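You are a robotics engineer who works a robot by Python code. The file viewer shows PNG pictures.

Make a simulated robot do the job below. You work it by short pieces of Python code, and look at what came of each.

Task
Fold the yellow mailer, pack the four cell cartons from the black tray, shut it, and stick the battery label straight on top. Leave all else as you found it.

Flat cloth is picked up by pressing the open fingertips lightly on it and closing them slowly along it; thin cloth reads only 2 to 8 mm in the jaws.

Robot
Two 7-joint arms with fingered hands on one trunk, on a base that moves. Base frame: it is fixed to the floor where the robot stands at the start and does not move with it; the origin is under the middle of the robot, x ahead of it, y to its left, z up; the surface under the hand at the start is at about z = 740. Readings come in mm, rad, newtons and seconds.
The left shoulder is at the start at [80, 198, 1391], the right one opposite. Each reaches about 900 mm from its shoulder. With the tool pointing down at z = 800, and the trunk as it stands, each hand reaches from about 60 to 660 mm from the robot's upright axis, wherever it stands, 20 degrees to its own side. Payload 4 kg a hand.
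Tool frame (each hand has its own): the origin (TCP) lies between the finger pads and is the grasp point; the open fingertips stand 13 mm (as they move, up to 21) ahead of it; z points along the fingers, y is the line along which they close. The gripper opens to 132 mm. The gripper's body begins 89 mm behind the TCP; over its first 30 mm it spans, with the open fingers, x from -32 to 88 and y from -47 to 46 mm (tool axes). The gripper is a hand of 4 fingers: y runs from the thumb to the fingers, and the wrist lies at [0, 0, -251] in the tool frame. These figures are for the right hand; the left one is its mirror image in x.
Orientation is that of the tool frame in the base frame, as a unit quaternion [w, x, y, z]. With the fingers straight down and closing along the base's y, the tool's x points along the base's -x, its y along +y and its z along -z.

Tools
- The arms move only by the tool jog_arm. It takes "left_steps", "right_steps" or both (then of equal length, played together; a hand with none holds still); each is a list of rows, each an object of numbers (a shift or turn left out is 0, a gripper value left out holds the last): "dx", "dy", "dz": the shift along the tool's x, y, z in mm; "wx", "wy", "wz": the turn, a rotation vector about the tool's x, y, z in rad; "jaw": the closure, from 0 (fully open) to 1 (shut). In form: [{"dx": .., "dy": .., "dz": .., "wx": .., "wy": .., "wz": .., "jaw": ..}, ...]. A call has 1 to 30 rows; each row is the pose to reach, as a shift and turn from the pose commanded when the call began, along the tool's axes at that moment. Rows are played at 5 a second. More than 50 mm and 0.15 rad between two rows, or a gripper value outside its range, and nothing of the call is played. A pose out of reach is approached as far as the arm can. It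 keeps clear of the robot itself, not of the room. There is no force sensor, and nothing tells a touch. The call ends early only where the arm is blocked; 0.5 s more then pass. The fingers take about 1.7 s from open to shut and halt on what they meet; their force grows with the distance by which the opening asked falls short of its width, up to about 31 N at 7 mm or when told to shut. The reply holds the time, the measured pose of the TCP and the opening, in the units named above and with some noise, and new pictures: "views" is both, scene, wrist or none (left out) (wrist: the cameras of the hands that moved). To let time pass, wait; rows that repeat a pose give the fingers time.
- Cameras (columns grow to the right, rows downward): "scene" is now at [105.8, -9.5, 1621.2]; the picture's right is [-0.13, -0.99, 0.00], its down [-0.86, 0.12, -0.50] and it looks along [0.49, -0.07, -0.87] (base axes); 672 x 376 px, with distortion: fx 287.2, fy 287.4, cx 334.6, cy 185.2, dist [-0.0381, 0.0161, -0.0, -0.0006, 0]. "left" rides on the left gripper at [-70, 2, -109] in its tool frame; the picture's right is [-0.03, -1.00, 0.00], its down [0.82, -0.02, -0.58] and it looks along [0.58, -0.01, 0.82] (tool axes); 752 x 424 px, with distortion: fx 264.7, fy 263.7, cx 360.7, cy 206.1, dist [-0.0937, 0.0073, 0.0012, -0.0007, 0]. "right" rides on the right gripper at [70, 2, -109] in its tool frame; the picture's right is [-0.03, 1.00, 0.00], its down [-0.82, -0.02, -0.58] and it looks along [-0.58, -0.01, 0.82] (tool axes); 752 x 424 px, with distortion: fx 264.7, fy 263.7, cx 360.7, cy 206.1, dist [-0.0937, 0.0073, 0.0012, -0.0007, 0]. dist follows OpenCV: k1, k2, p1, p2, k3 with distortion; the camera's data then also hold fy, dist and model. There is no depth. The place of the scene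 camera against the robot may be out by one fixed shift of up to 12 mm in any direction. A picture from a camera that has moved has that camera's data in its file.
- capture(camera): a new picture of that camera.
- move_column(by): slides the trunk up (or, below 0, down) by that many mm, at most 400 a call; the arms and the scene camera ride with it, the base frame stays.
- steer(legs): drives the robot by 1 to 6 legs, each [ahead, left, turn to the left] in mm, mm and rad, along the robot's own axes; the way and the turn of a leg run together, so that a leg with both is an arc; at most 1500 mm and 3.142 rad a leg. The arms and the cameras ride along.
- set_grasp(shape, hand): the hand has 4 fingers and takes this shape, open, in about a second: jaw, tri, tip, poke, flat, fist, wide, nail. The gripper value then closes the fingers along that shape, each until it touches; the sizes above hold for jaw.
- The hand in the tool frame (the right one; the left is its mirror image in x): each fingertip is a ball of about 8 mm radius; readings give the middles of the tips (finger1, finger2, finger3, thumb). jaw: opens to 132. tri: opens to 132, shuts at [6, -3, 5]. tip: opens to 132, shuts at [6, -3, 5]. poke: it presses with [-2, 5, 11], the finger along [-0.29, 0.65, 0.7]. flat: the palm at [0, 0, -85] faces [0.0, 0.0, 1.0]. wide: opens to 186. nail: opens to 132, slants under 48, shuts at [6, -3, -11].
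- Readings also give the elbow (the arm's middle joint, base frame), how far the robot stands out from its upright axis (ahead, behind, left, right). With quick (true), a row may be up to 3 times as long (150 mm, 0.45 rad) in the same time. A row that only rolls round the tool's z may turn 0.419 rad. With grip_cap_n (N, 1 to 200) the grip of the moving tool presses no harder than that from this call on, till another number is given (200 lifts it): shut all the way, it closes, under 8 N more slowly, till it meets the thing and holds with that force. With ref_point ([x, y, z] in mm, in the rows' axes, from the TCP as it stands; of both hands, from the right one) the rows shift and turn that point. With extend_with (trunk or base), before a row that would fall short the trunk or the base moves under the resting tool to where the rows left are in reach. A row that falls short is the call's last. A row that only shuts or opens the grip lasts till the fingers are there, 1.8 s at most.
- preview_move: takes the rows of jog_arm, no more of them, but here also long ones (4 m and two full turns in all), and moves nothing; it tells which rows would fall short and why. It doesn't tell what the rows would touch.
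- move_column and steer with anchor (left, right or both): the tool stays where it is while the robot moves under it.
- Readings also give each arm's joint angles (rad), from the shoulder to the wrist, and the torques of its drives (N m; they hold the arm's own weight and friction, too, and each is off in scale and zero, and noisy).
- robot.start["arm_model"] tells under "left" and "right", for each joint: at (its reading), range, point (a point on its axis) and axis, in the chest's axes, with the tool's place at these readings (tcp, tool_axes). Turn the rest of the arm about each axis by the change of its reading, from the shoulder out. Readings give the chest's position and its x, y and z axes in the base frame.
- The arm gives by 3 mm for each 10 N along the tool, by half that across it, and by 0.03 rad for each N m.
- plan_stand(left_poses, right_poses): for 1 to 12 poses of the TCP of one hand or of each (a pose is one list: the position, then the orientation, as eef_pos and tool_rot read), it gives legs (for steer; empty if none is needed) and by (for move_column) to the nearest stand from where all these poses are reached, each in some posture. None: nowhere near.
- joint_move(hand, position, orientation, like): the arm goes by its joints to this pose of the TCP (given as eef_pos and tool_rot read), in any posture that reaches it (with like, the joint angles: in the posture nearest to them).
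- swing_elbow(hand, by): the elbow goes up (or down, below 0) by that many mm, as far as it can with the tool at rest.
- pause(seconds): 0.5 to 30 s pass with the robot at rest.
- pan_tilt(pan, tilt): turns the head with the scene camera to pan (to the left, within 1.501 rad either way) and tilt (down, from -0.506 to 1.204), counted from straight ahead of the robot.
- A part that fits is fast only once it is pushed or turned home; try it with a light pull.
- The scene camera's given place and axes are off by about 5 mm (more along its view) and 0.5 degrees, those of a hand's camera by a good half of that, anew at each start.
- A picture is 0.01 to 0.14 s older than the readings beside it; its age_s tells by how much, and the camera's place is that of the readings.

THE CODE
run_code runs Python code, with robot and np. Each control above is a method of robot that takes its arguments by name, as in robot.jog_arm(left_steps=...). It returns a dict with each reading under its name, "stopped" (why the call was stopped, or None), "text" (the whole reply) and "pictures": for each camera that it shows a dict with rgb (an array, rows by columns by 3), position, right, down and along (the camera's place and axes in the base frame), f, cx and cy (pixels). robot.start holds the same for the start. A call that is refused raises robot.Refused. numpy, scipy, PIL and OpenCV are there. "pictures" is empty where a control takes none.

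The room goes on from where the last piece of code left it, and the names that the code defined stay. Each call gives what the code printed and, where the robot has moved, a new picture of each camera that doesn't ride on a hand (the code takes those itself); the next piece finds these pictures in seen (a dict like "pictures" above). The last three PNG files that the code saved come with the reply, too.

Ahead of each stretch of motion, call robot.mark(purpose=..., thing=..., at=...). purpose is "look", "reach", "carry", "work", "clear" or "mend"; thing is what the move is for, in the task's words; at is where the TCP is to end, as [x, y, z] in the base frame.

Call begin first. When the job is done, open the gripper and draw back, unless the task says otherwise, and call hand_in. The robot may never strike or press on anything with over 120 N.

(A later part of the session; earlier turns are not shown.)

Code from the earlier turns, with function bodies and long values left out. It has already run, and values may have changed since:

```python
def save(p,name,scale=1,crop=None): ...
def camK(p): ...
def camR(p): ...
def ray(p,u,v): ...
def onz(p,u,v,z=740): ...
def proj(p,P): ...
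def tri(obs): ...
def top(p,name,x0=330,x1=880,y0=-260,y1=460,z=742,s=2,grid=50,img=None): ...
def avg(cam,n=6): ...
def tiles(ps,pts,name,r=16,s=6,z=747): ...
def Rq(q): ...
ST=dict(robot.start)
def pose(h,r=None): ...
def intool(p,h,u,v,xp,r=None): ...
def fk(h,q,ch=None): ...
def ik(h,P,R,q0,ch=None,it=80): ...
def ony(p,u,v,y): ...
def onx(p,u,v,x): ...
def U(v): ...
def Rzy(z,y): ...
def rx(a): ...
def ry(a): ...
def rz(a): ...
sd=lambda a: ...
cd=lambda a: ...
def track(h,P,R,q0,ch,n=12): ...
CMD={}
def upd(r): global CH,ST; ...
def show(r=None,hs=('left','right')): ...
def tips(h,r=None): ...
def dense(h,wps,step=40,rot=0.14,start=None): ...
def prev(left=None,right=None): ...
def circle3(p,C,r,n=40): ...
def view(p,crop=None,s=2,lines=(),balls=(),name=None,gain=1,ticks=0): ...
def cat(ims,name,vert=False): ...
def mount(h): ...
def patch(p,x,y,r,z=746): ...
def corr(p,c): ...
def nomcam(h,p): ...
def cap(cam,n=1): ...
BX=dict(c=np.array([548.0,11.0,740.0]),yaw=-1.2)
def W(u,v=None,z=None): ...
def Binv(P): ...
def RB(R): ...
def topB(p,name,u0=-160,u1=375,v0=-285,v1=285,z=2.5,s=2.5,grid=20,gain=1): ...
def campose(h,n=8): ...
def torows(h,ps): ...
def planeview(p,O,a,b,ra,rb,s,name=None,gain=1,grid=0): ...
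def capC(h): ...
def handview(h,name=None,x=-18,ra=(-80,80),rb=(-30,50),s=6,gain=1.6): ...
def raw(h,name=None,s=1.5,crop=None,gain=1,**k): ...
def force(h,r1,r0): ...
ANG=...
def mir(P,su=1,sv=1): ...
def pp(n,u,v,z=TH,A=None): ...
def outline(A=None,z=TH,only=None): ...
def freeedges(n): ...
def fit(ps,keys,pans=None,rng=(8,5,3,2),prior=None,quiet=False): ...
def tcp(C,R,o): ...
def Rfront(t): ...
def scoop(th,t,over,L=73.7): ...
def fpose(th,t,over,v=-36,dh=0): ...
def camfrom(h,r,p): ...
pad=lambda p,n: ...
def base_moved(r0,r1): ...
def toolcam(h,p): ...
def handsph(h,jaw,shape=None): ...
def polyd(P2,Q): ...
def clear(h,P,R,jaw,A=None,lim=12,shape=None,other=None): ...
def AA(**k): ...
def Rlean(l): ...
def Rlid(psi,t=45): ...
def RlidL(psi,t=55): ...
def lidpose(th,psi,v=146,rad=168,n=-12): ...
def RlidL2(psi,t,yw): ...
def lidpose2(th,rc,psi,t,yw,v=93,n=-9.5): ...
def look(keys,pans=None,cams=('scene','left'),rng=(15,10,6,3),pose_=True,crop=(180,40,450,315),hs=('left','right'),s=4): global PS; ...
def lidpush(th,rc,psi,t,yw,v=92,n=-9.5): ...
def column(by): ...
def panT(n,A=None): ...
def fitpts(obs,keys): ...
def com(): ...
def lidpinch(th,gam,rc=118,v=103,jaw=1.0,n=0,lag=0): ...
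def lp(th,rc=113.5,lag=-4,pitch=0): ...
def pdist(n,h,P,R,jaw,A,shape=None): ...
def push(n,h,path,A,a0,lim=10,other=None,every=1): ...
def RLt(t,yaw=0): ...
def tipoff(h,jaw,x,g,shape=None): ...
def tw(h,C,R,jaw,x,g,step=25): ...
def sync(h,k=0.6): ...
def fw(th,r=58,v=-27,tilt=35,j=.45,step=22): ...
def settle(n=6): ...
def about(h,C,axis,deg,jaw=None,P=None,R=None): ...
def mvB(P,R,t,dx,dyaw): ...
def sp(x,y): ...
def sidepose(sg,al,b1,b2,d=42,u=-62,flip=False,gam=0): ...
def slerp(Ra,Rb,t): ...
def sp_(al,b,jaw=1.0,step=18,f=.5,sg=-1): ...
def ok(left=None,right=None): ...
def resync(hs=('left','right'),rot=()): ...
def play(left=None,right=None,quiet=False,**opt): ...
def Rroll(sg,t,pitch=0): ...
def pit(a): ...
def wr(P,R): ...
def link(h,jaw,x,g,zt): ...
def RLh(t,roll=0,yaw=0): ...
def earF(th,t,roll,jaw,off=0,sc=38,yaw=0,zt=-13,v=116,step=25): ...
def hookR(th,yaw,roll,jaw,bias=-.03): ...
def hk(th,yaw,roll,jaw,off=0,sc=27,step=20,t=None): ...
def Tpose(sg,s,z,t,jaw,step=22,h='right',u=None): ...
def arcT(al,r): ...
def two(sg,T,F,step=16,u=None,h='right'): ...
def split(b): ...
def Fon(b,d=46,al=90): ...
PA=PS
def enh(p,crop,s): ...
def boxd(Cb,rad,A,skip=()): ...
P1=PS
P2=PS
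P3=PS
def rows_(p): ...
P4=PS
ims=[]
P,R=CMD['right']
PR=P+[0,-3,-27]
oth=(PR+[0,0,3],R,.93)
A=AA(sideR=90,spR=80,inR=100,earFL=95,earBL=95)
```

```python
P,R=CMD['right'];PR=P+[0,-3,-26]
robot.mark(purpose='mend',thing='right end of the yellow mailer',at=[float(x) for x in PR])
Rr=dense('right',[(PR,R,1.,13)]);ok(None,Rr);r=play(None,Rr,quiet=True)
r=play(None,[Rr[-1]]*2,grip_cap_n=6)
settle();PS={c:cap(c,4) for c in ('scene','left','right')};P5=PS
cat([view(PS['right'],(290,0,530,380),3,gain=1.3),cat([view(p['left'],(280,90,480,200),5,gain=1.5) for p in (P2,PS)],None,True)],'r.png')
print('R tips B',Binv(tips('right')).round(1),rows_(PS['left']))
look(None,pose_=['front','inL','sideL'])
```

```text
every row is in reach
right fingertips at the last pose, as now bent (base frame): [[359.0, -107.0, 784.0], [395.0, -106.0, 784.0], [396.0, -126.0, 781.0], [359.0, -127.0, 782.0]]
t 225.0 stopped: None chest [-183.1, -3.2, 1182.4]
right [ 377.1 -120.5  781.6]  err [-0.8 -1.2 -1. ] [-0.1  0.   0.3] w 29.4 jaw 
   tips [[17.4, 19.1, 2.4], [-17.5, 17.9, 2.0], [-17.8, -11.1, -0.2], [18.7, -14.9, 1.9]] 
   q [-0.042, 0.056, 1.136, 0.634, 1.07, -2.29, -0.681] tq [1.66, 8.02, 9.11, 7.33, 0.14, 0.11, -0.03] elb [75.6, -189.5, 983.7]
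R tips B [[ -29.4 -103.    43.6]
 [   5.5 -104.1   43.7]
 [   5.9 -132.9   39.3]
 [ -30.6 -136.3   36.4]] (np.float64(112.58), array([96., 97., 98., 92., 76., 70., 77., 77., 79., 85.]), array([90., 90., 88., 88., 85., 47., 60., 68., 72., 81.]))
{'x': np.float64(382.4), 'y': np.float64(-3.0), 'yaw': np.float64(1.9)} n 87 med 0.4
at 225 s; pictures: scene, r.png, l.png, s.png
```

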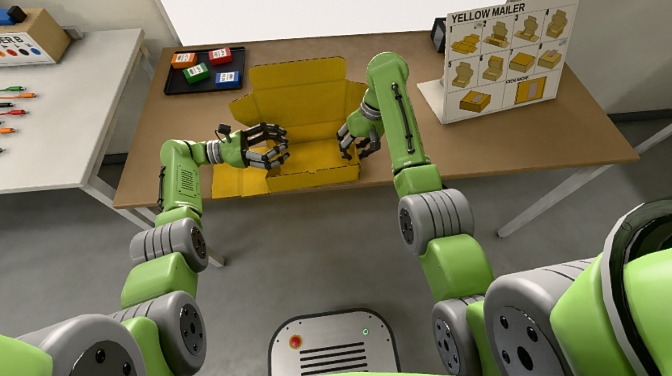

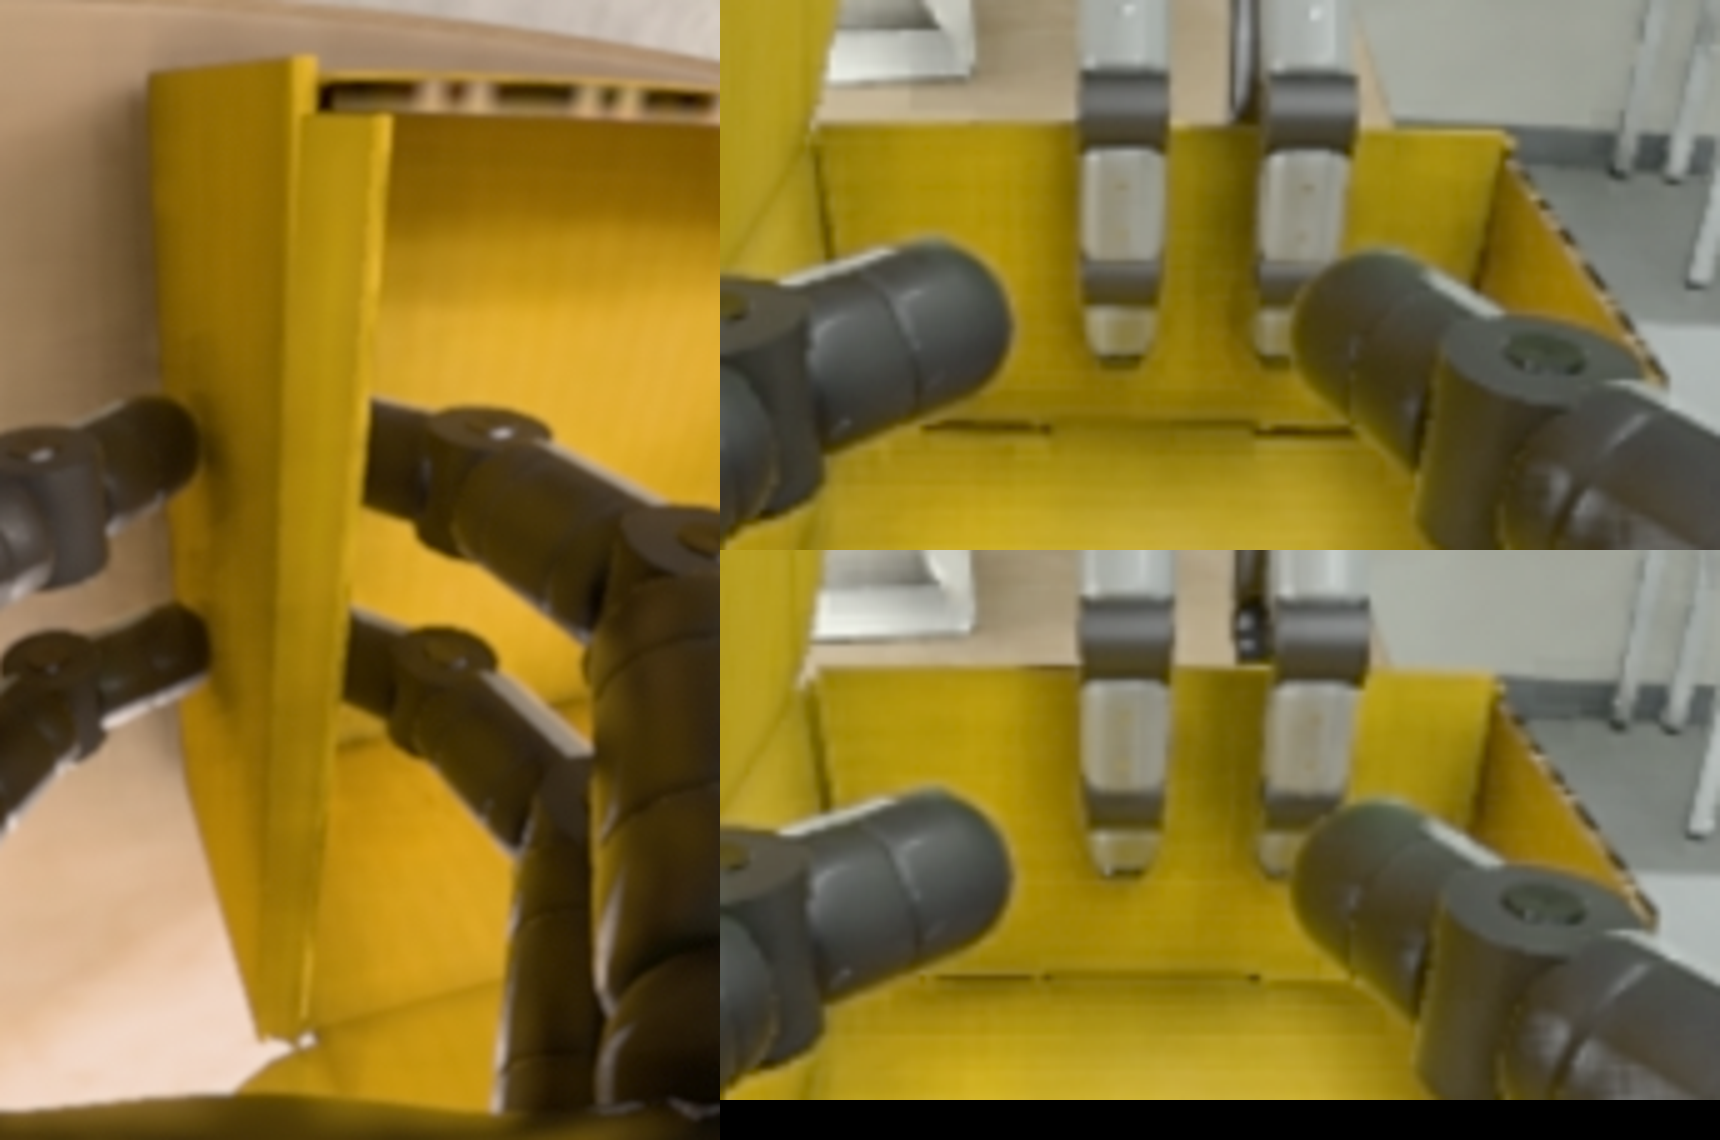

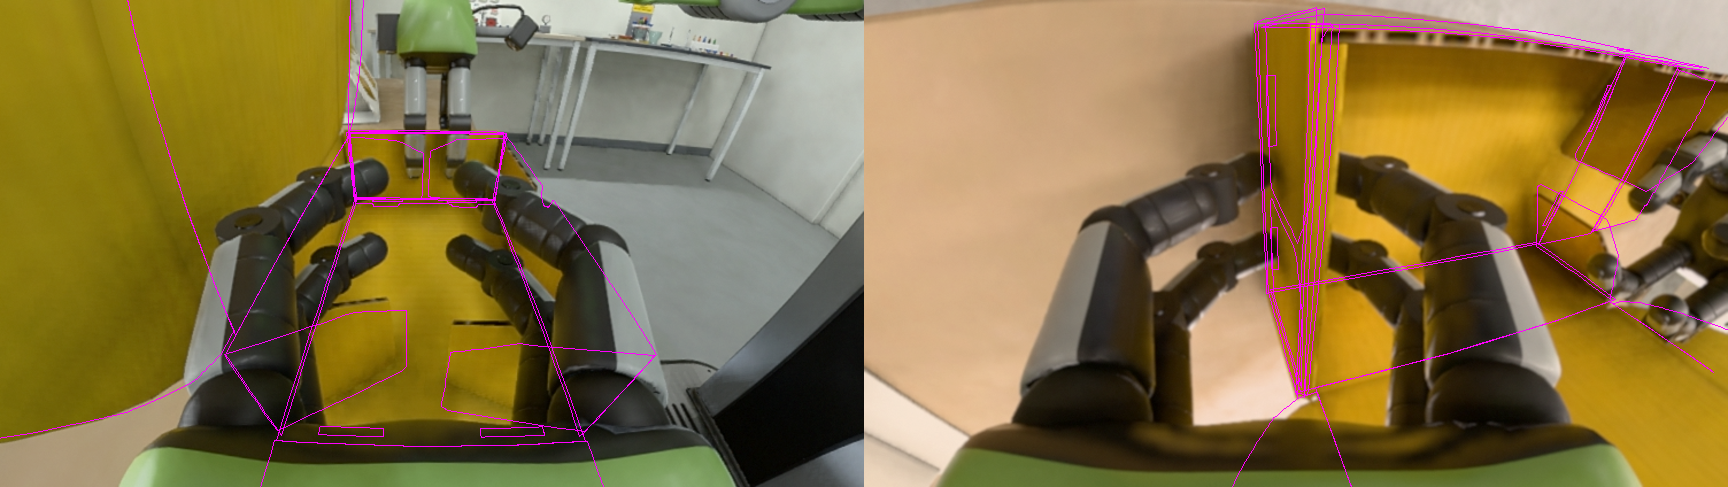

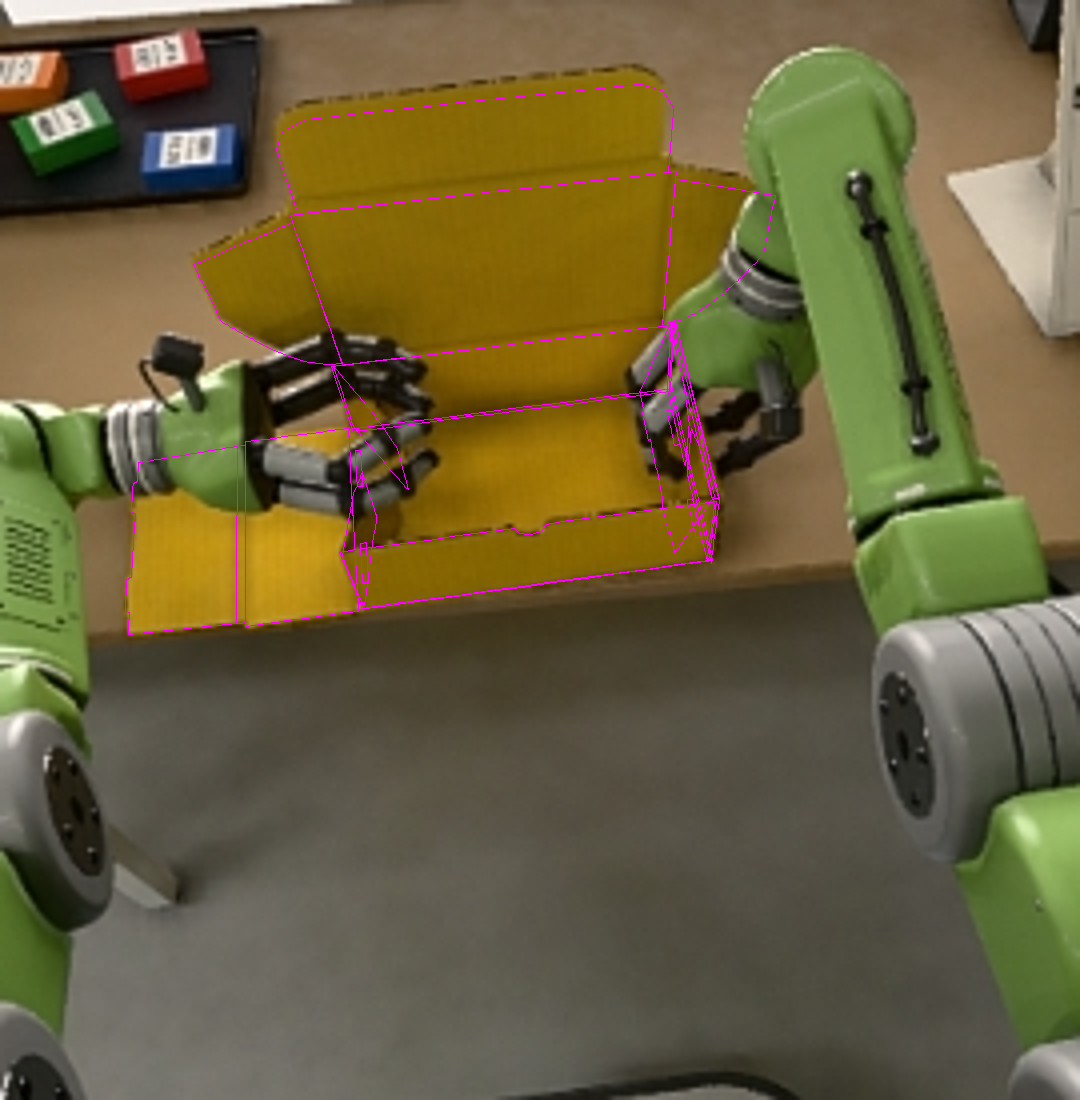

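```python
BX['c']=np.array([383.0,-1.5,740.]);BX['yaw']=2.2;ANG.update(lid=3,back=90,spR=65,inR=110)
oth=(pose('right')[0],pose('right')[1],.88)
A=AA(earFL=110,earBL=115)
RL=RLh(53,0,1);PH=tcp(W(-10.5,-115,100),RL,[-18,0,5])
P,R=CMD['left']
wps=[(P+[0,0,24],RLh(85,0,0),.7),(W(-9,0,112),RLh(62,0,1),.47),(PH,RL,.47,30)]
Lr=dense('left',wps)
for p in Lr: print(Binv(p[0]).round(0),round(p[2],2),clear('left',*p,A,8,other=oth))
ok(Lr)
```

```text
[  3.  67. 113.] 0.7 []
[ -1.  44. 113.] 0.62 []
[ -5.  22. 112.] 0.55 []
[ -9.   0. 112.] 0.47 []
[ -9. -25. 106.] 0.47 []
[-10. -50. 100.] 0.47 ['HAND T-d-F+p 22']
[-10. -75.  94.] 0.47 ['HAND T-d-F+p 7']
[ -11. -100.   89.] 0.47 ['HAND F+d-F-m 8']
every row is in reach
left fingertips at the last pose, as now bent (base frame): [[398.0, -115.0, 839.0], [397.0, -94.0, 810.0], [354.0, -96.0, 811.0], [356.0, -118.0, 840.0]]
at 225 s; pictures: scene
```

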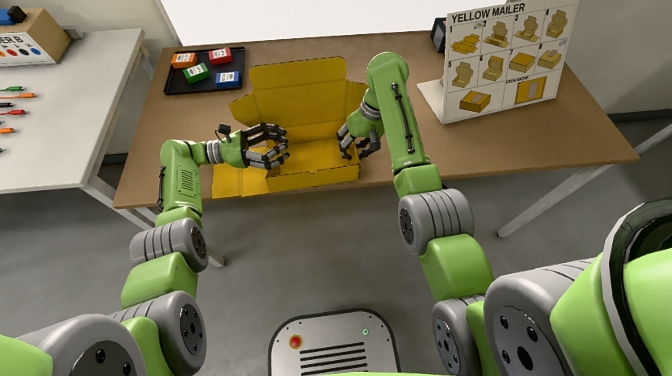

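```python
robot.mark(purpose='reach',thing='top of the right wall of the yellow mailer',at=[float(x) for x in PH])
r=play(Lr,quiet=True);show()
settle();ANG.update(earFL=95,earBL=95)
look(None,pose_=False)
print('L tips B',Binv(tips('left')).round(1));print('R tips B',Binv(tips('right')).round(1))
view(PS['left'],(150,0,600,330),3.5,gain=1.3,name='r.png')
```

```text
t 228.1 stopped: None chest [-180.6, -0.6, 1180.8]
left [ 375.6 -103.9  826.8]  err [-0.5 -1.9 -1.8] [-0.3  0.4 -0.2] w 70.1 jaw 
   tips [[-18.1, 43.5, 6.2], [18.4, 43.5, 5.3], [17.5, -43.1, 5.5], [-19.9, -42.6, 5.2]] 
   q [-0.209, 0.091, 0.855, 0.853, 1.464, -1.826, 0.916] tq [-1.33, 12.88, 13.38, 7.47, 1.15, 0.62, 0.0] elb [65.1, 158.7, 945.0]
right [ 380.4 -121.4  781.6]  err [ 2.5 -2.1 -1. ] [-0.2  0.   0.3] w 15.9 jaw 
   tips [[18.6, 16.1, 2.6], [-18.0, 16.4, 3.2], [-18.1, -8.6, 3.1], [18.9, -8.0, 3.3]] 
   q [-0.042, 0.052, 1.14, 0.635, 1.07, -2.292, -0.681] tq [0.98, 7.64, 8.11, 6.89, 0.44, 0.14, -0.01] elb [74.7, -189.4, 985.7]
L tips B [[  32.5 -117.2   97.3]
 [  31.9  -94.6   68.6]
 [ -54.6  -96.6   69.8]
 [ -53.6 -118.7  100. ]]
R tips B [[ -26.  -103.7   42.7]
 [  10.6 -102.8   42.2]
 [  11.  -127.2   36.6]
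 [ -26.  -127.    36.6]]
at 228 s; pictures: scene, l.png, s.png, r.png
```

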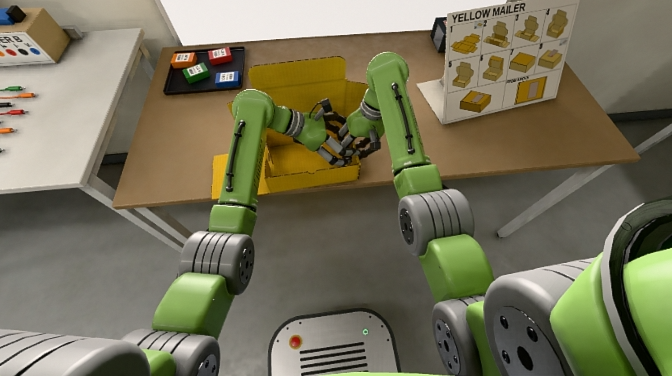

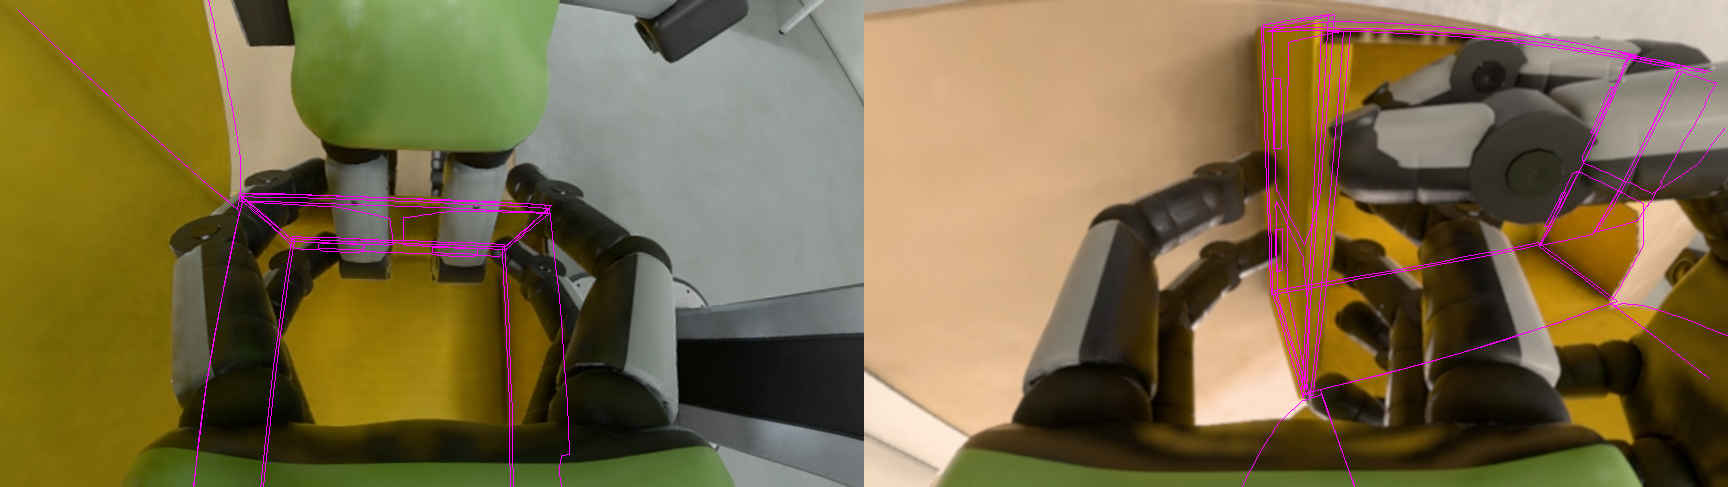

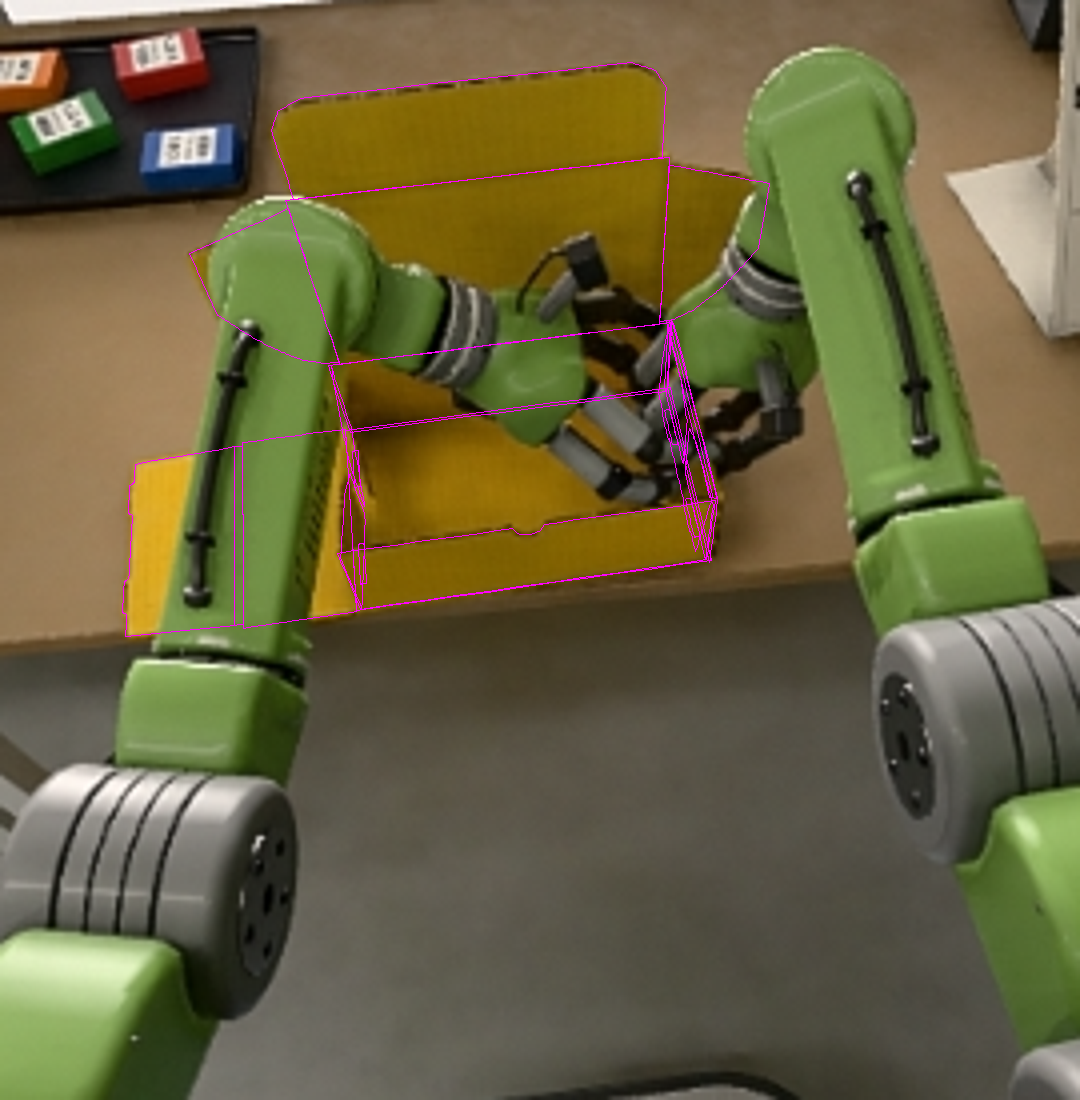

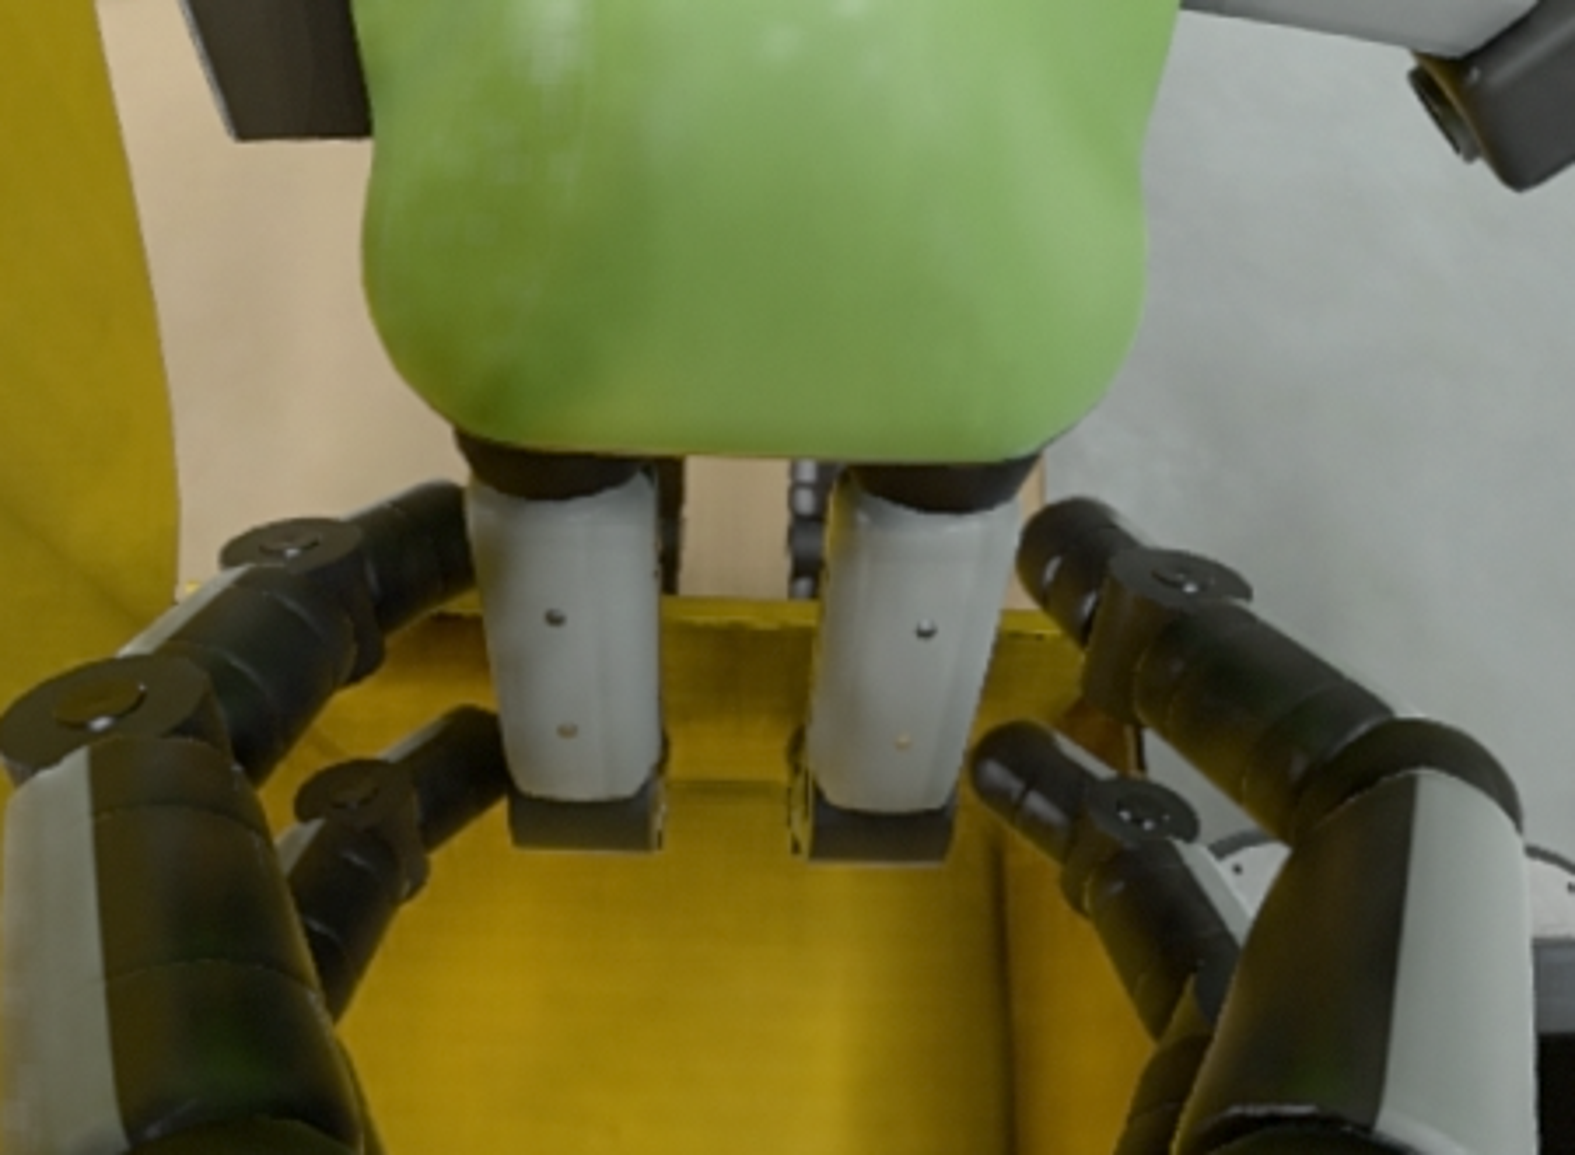

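```python
P6=PS
PL,RL=CMD['left'];RL2=RB(ry(-1.3))@RB(np.eye(3)).T@RL
o=np.array([-18,0,5.]);C=PL+RL@o
print((RL2@np.array([0,43,0]))[2],(RL@np.array([0,43,0]))[2])
ev=RB(np.eye(3))[:,1]
wps=[(tcp(C+4.5*ev+[0,0,-9],RL2,o),RL2,.47,10),(tcp(C+3.5*ev+[0,0,-21],RL2,o),RL2,.47,4)]
robot.mark(purpose='work',thing='top of the right wall, to click its tabs in',at=[float(x) for x in wps[-1][0]])
Lr=dense('left',wps);ok(Lr);r0=ST;r=play(Lr+[Lr[-1]],quiet=True);show()
print('F',force('left',r,r0).round(1),force('right',r,r0).round(1));print([k for k in r if k not in r0],[l for l in r['text'].split('\n') if not l.startswith(('left','right'))])
settle();PS={c:cap(c,3) for c in ('scene','left','right')};P7=PS
print('L tips B',Binv(tips('left')).round(1));print('R tips B',Binv(tips('right')).round(1))
cat([view(p['right'],(340,0,480,380),3,gain=1.3) for p in (P6,PS)],'l.png')
cat([view(p['left'],(240,140,480,260),6,gain=1.5) for p in (P6,PS)],'r.png',True)
```

```text
0.9754067618255549 -9.142395923365493e-17
every row is in reach
left fingertips at the last pose, as now bent (base frame): [[419.0, -111.0, 818.0], [418.0, -89.0, 790.0], [333.0, -94.0, 789.0], [333.0, -116.0, 818.0]]
t 230.0 stopped: None chest [-181.5, -1.6, 1182.8]
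left [376.8 -98.3 814.1]  err [0.6 0.2 6.5] [-0.6  0.7 -0.2] w 70.1 jaw 
   tips [[-18.1, 42.5, 5.3], [18.4, 43.5, 5.3], [17.4, -41.9, 5.5], [-19.0, -43.7, 4.2]] 
   q [-0.199, 0.091, 0.822, 0.852, 1.456, -1.791, 0.853] tq [-1.35, 6.19, 5.97, 2.09, -1.43, -1.71, -0.43] elb [63.8, 162.2, 942.7]
right [ 379.3 -119.6  782.3]  err [ 1.4 -0.3 -0.3] [-0.1  0.   0.3] w 15.4 jaw 
   tips [[18.6, 14.7, 4.8], [-18.0, 16.4, 3.2], [-17.9, -8.1, 2.0], [18.9, -8.0, 3.3]] 
   q [-0.042, 0.056, 1.136, 0.634, 1.07, -2.292, -0.682] tq [1.4, 8.56, 9.17, 7.59, 0.21, 0.12, 0.08] elb [74.7, -189.4, 985.7]
F [ 1.4 -1.  13.2] [-0.5  1.  -1.8]
[] ['time_s: 230.0', 'trunk travel left (down, up): [-590.0, 250.0]', 'robot x, y, heading: [-181.7, -2.8, 0.01]', 'stands out: [629.0, 275.0, 278.0, 275.0]', 'chest position: [-181.5, -1.6, 1182.8]', 'chest axes: [[1.0, 0.0035, -0.0017], [-0.0035, 1.0, -0.0001], [0.0017, 0.0001, 1.0]]', 'head pan, tilt: [-0.133, 1.049]']
L tips B [[  32.7 -110.9   85.9]
 [  33.7  -89.2   56.6]
 [ -51.7  -91.2   56.4]
 [ -53.5 -111.8   86.5]]
R tips B [[ -27.  -102.7   41. ]
 [   9.6 -101.    42.9]
 [   9.8 -125.1   38.5]
 [ -27.  -125.1   37.3]]
at 230 s; pictures: scene, l.png, r.png
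```

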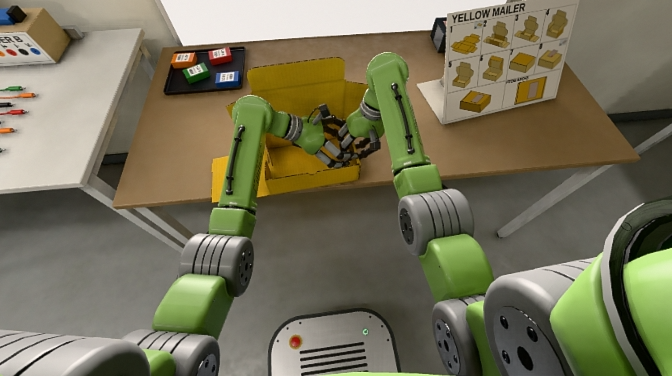

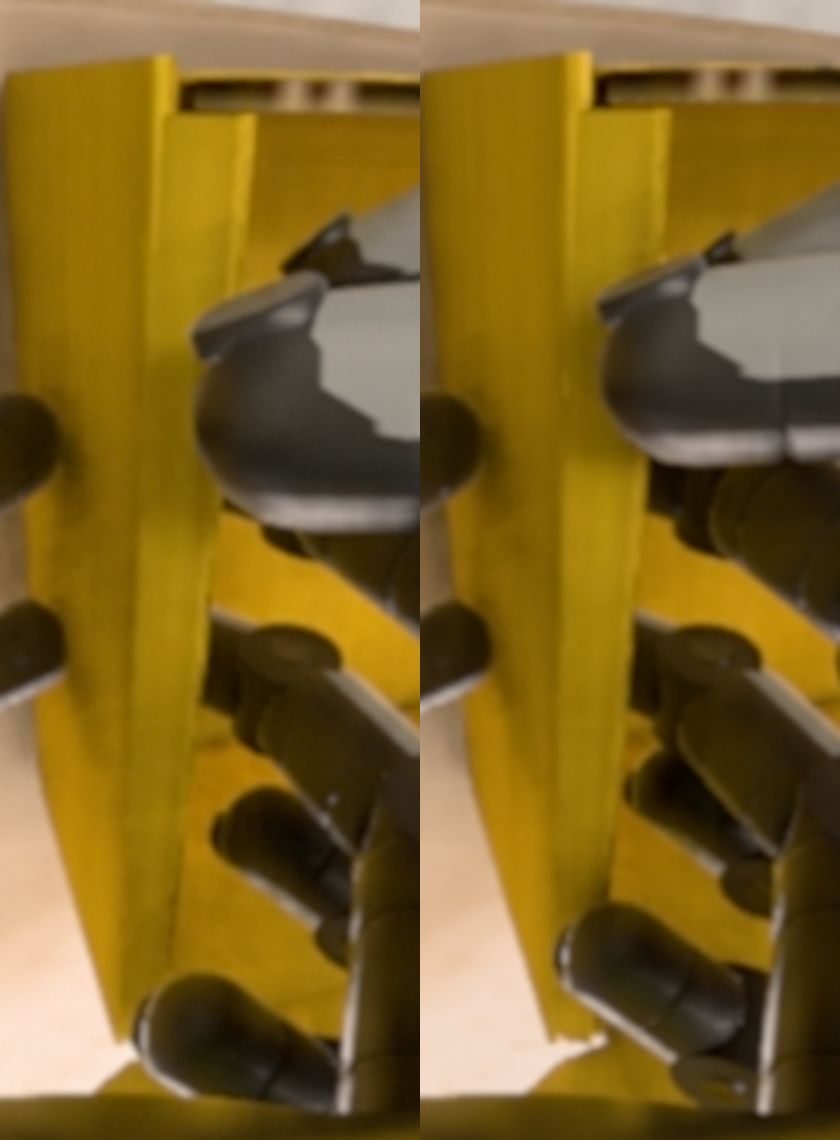

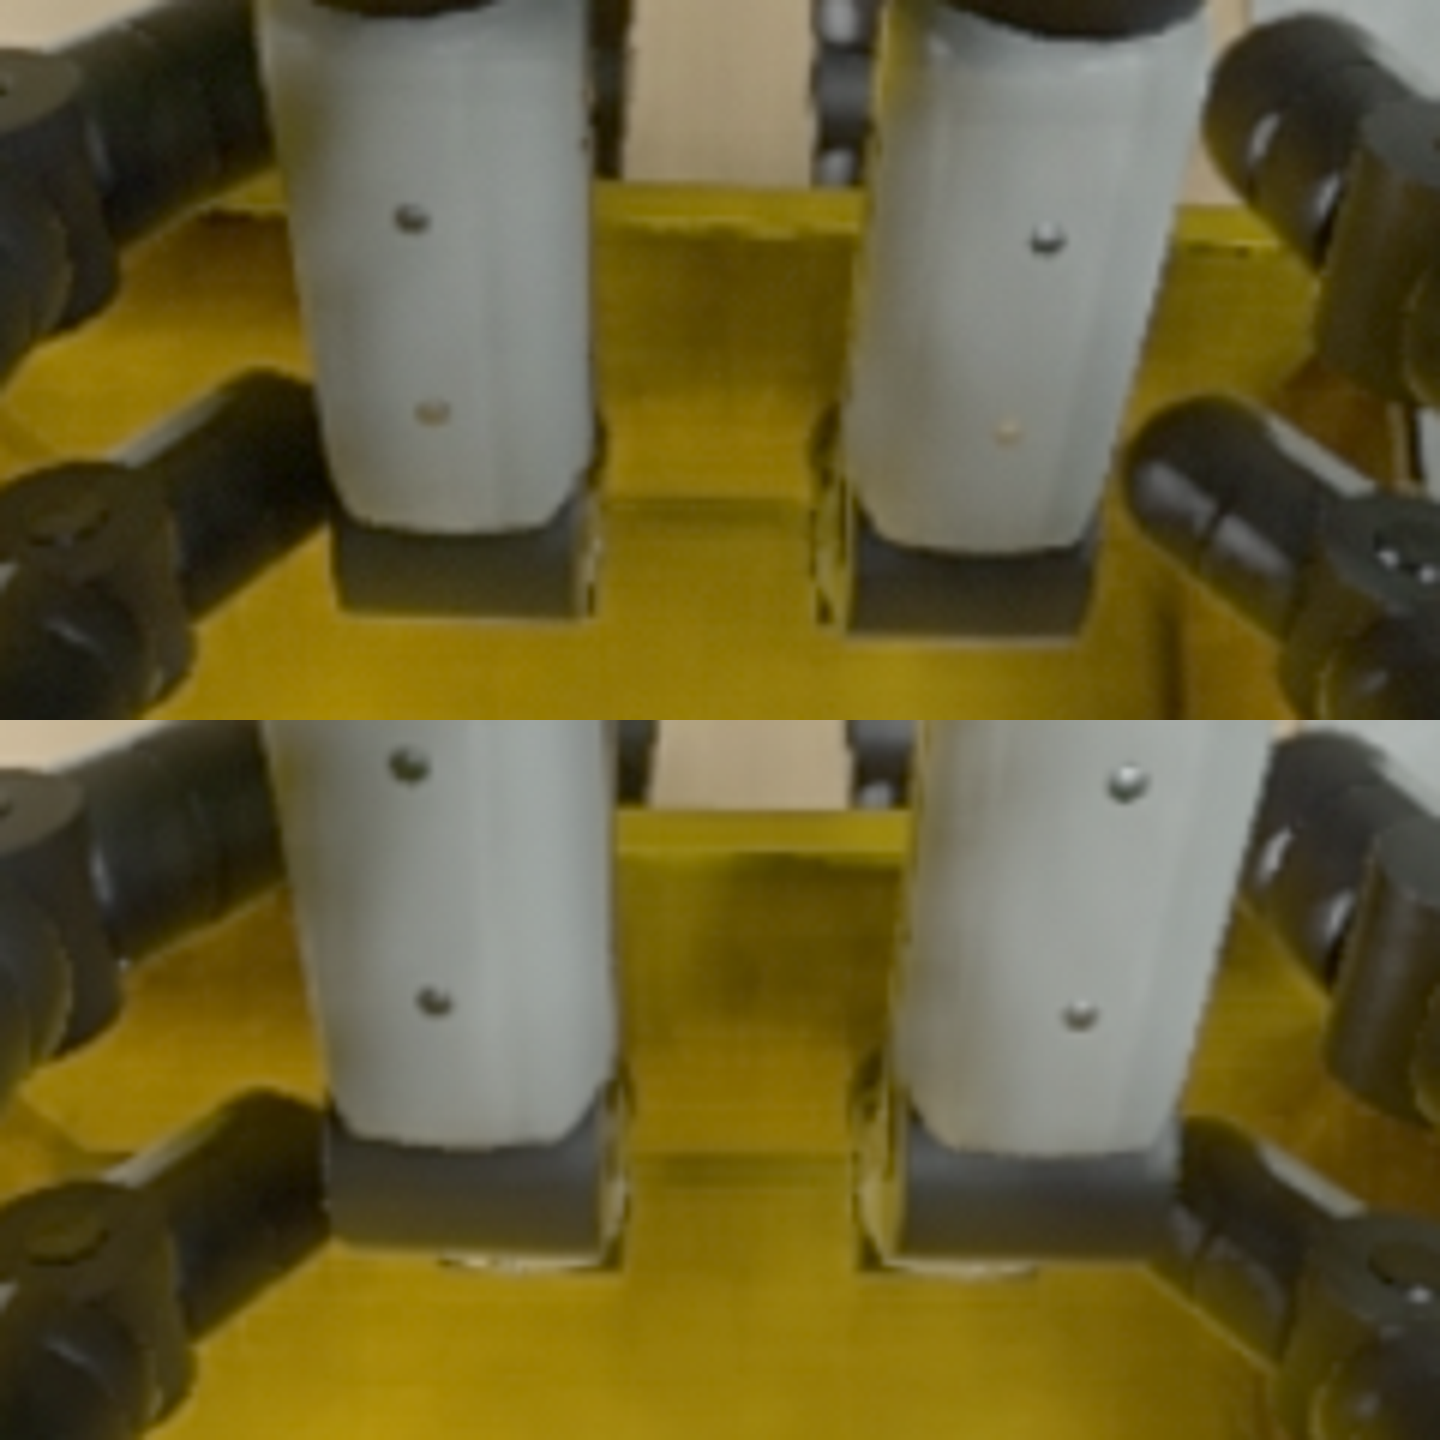

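```python
P,R=CMD['right'];r0=ST
robot.mark(purpose='work',thing='right inner wall, out against the ears',at=[float(x) for x in P])
r=play(None,[(P,R,1.)]*4,quiet=True,grip_cap_n=200);show()
print('F',force('left',r,r0).round(1),force('right',r,r0).round(1));print([k for k in r if k not in r0])
settle();PS={c:cap(c,3) for c in ('scene','left','right')};P8=PS
print('L tips B',Binv(tips('left')).round(1));print('R tips B',Binv(tips('right')).round(1))
cat([view(p['right'],(340,0,480,380),3,gain=1.3) for p in (P6,P7,PS)],'l.png')
cat([view(p['left'],(240,140,480,260),6,gain=1.5) for p in (P7,PS)],'r.png',True)
for p in (P6,P7,P8):
    a=p['left']['rgb'].astype(float);b=a[140:240,350:372].mean(1);g=-np.diff(b[:,2]);i=g.argmax();g2=-np.diff(b[60:,1]);j=g2.argmax()
    print('top',140.5+(np.arange(i-1,i+2)@g[i-1:i+2])/g[i-1:i+2].sum(),'bottom',200.5+(np.arange(j-1,j+2)@g2[j-1:j+2])/g2[j-1:j+2].sum(),proj(p['left'],W(np.array([(-8,-120.5+2,77.3),(-8,-113.1+2,75.9),(-8,-113.1+2,4.9),(-8,-113.1+2,2.8),(-8,-115.1+2,4.9)])))[:,1].round(1))
```

```text
t 231.2 stopped: None chest [-181.3, -1.7, 1182.7]
left [376.9 -99.2 814.5]  err [ 0.7 -0.7  6.9] [-0.9  0.9 -0.3] w 70.8 jaw 
   tips [[-17.9, 43.7, 4.8], [18.4, 43.5, 5.3], [18.1, -44.3, 5.2], [-17.9, -43.3, 5.7]] 
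   q [-0.199, 0.091, 0.822, 0.85, 1.463, -1.791, 0.853] tq [-0.5, 5.73, 6.46, 2.75, -1.89, -1.71, -0.44] elb [63.8, 162.2, 942.7]
right [ 378.4 -120.9  780.9]  err [ 0.5 -1.6 -1.7] [-0.4 -0.   0.5] w 14.2 jaw 
   tips [[18.3, 12.9, 2.1], [-17.9, 14.2, 2.2], [-18.3, -5.3, 0.7], [19.5, -6.1, 1.0]] 
   q [-0.044, 0.054, 1.134, 0.637, 1.065, -2.288, -0.686] tq [1.71, 10.05, 10.74, 9.55, 0.27, 0.26, 0.14] elb [75.9, -192.9, 986.4]
F [-0.3 -2.  -0.3] [-0.5  0.5 -3.4]
["right joints allow a turn about the tool's z of"]
L tips B [[  34.  -111.3   86.4]
 [  33.7  -90.3   56.8]
 [ -54.1  -91.5   56.5]
 [ -53.  -113.1   85.3]]
R tips B [[ -27.7 -106.4   41.7]
 [   8.5 -104.5   41.9]
 [   9.2 -123.9   39. ]
 [ -28.6 -125.2   38.6]]
top 170.33882149046795 bottom 222.15495867768595 [172.4 185.9 219.4 220.1 217. ]
top 154.40451612903226 bottom 211.65334773218143 [154.2 168.6 210.6 211.4 208.1]
top 156.84128289473685 bottom 211.48618784530387 [153.4 167.7 210.3 211.1 207.8]
at 231 s; pictures: scene, l.png, r.png
```

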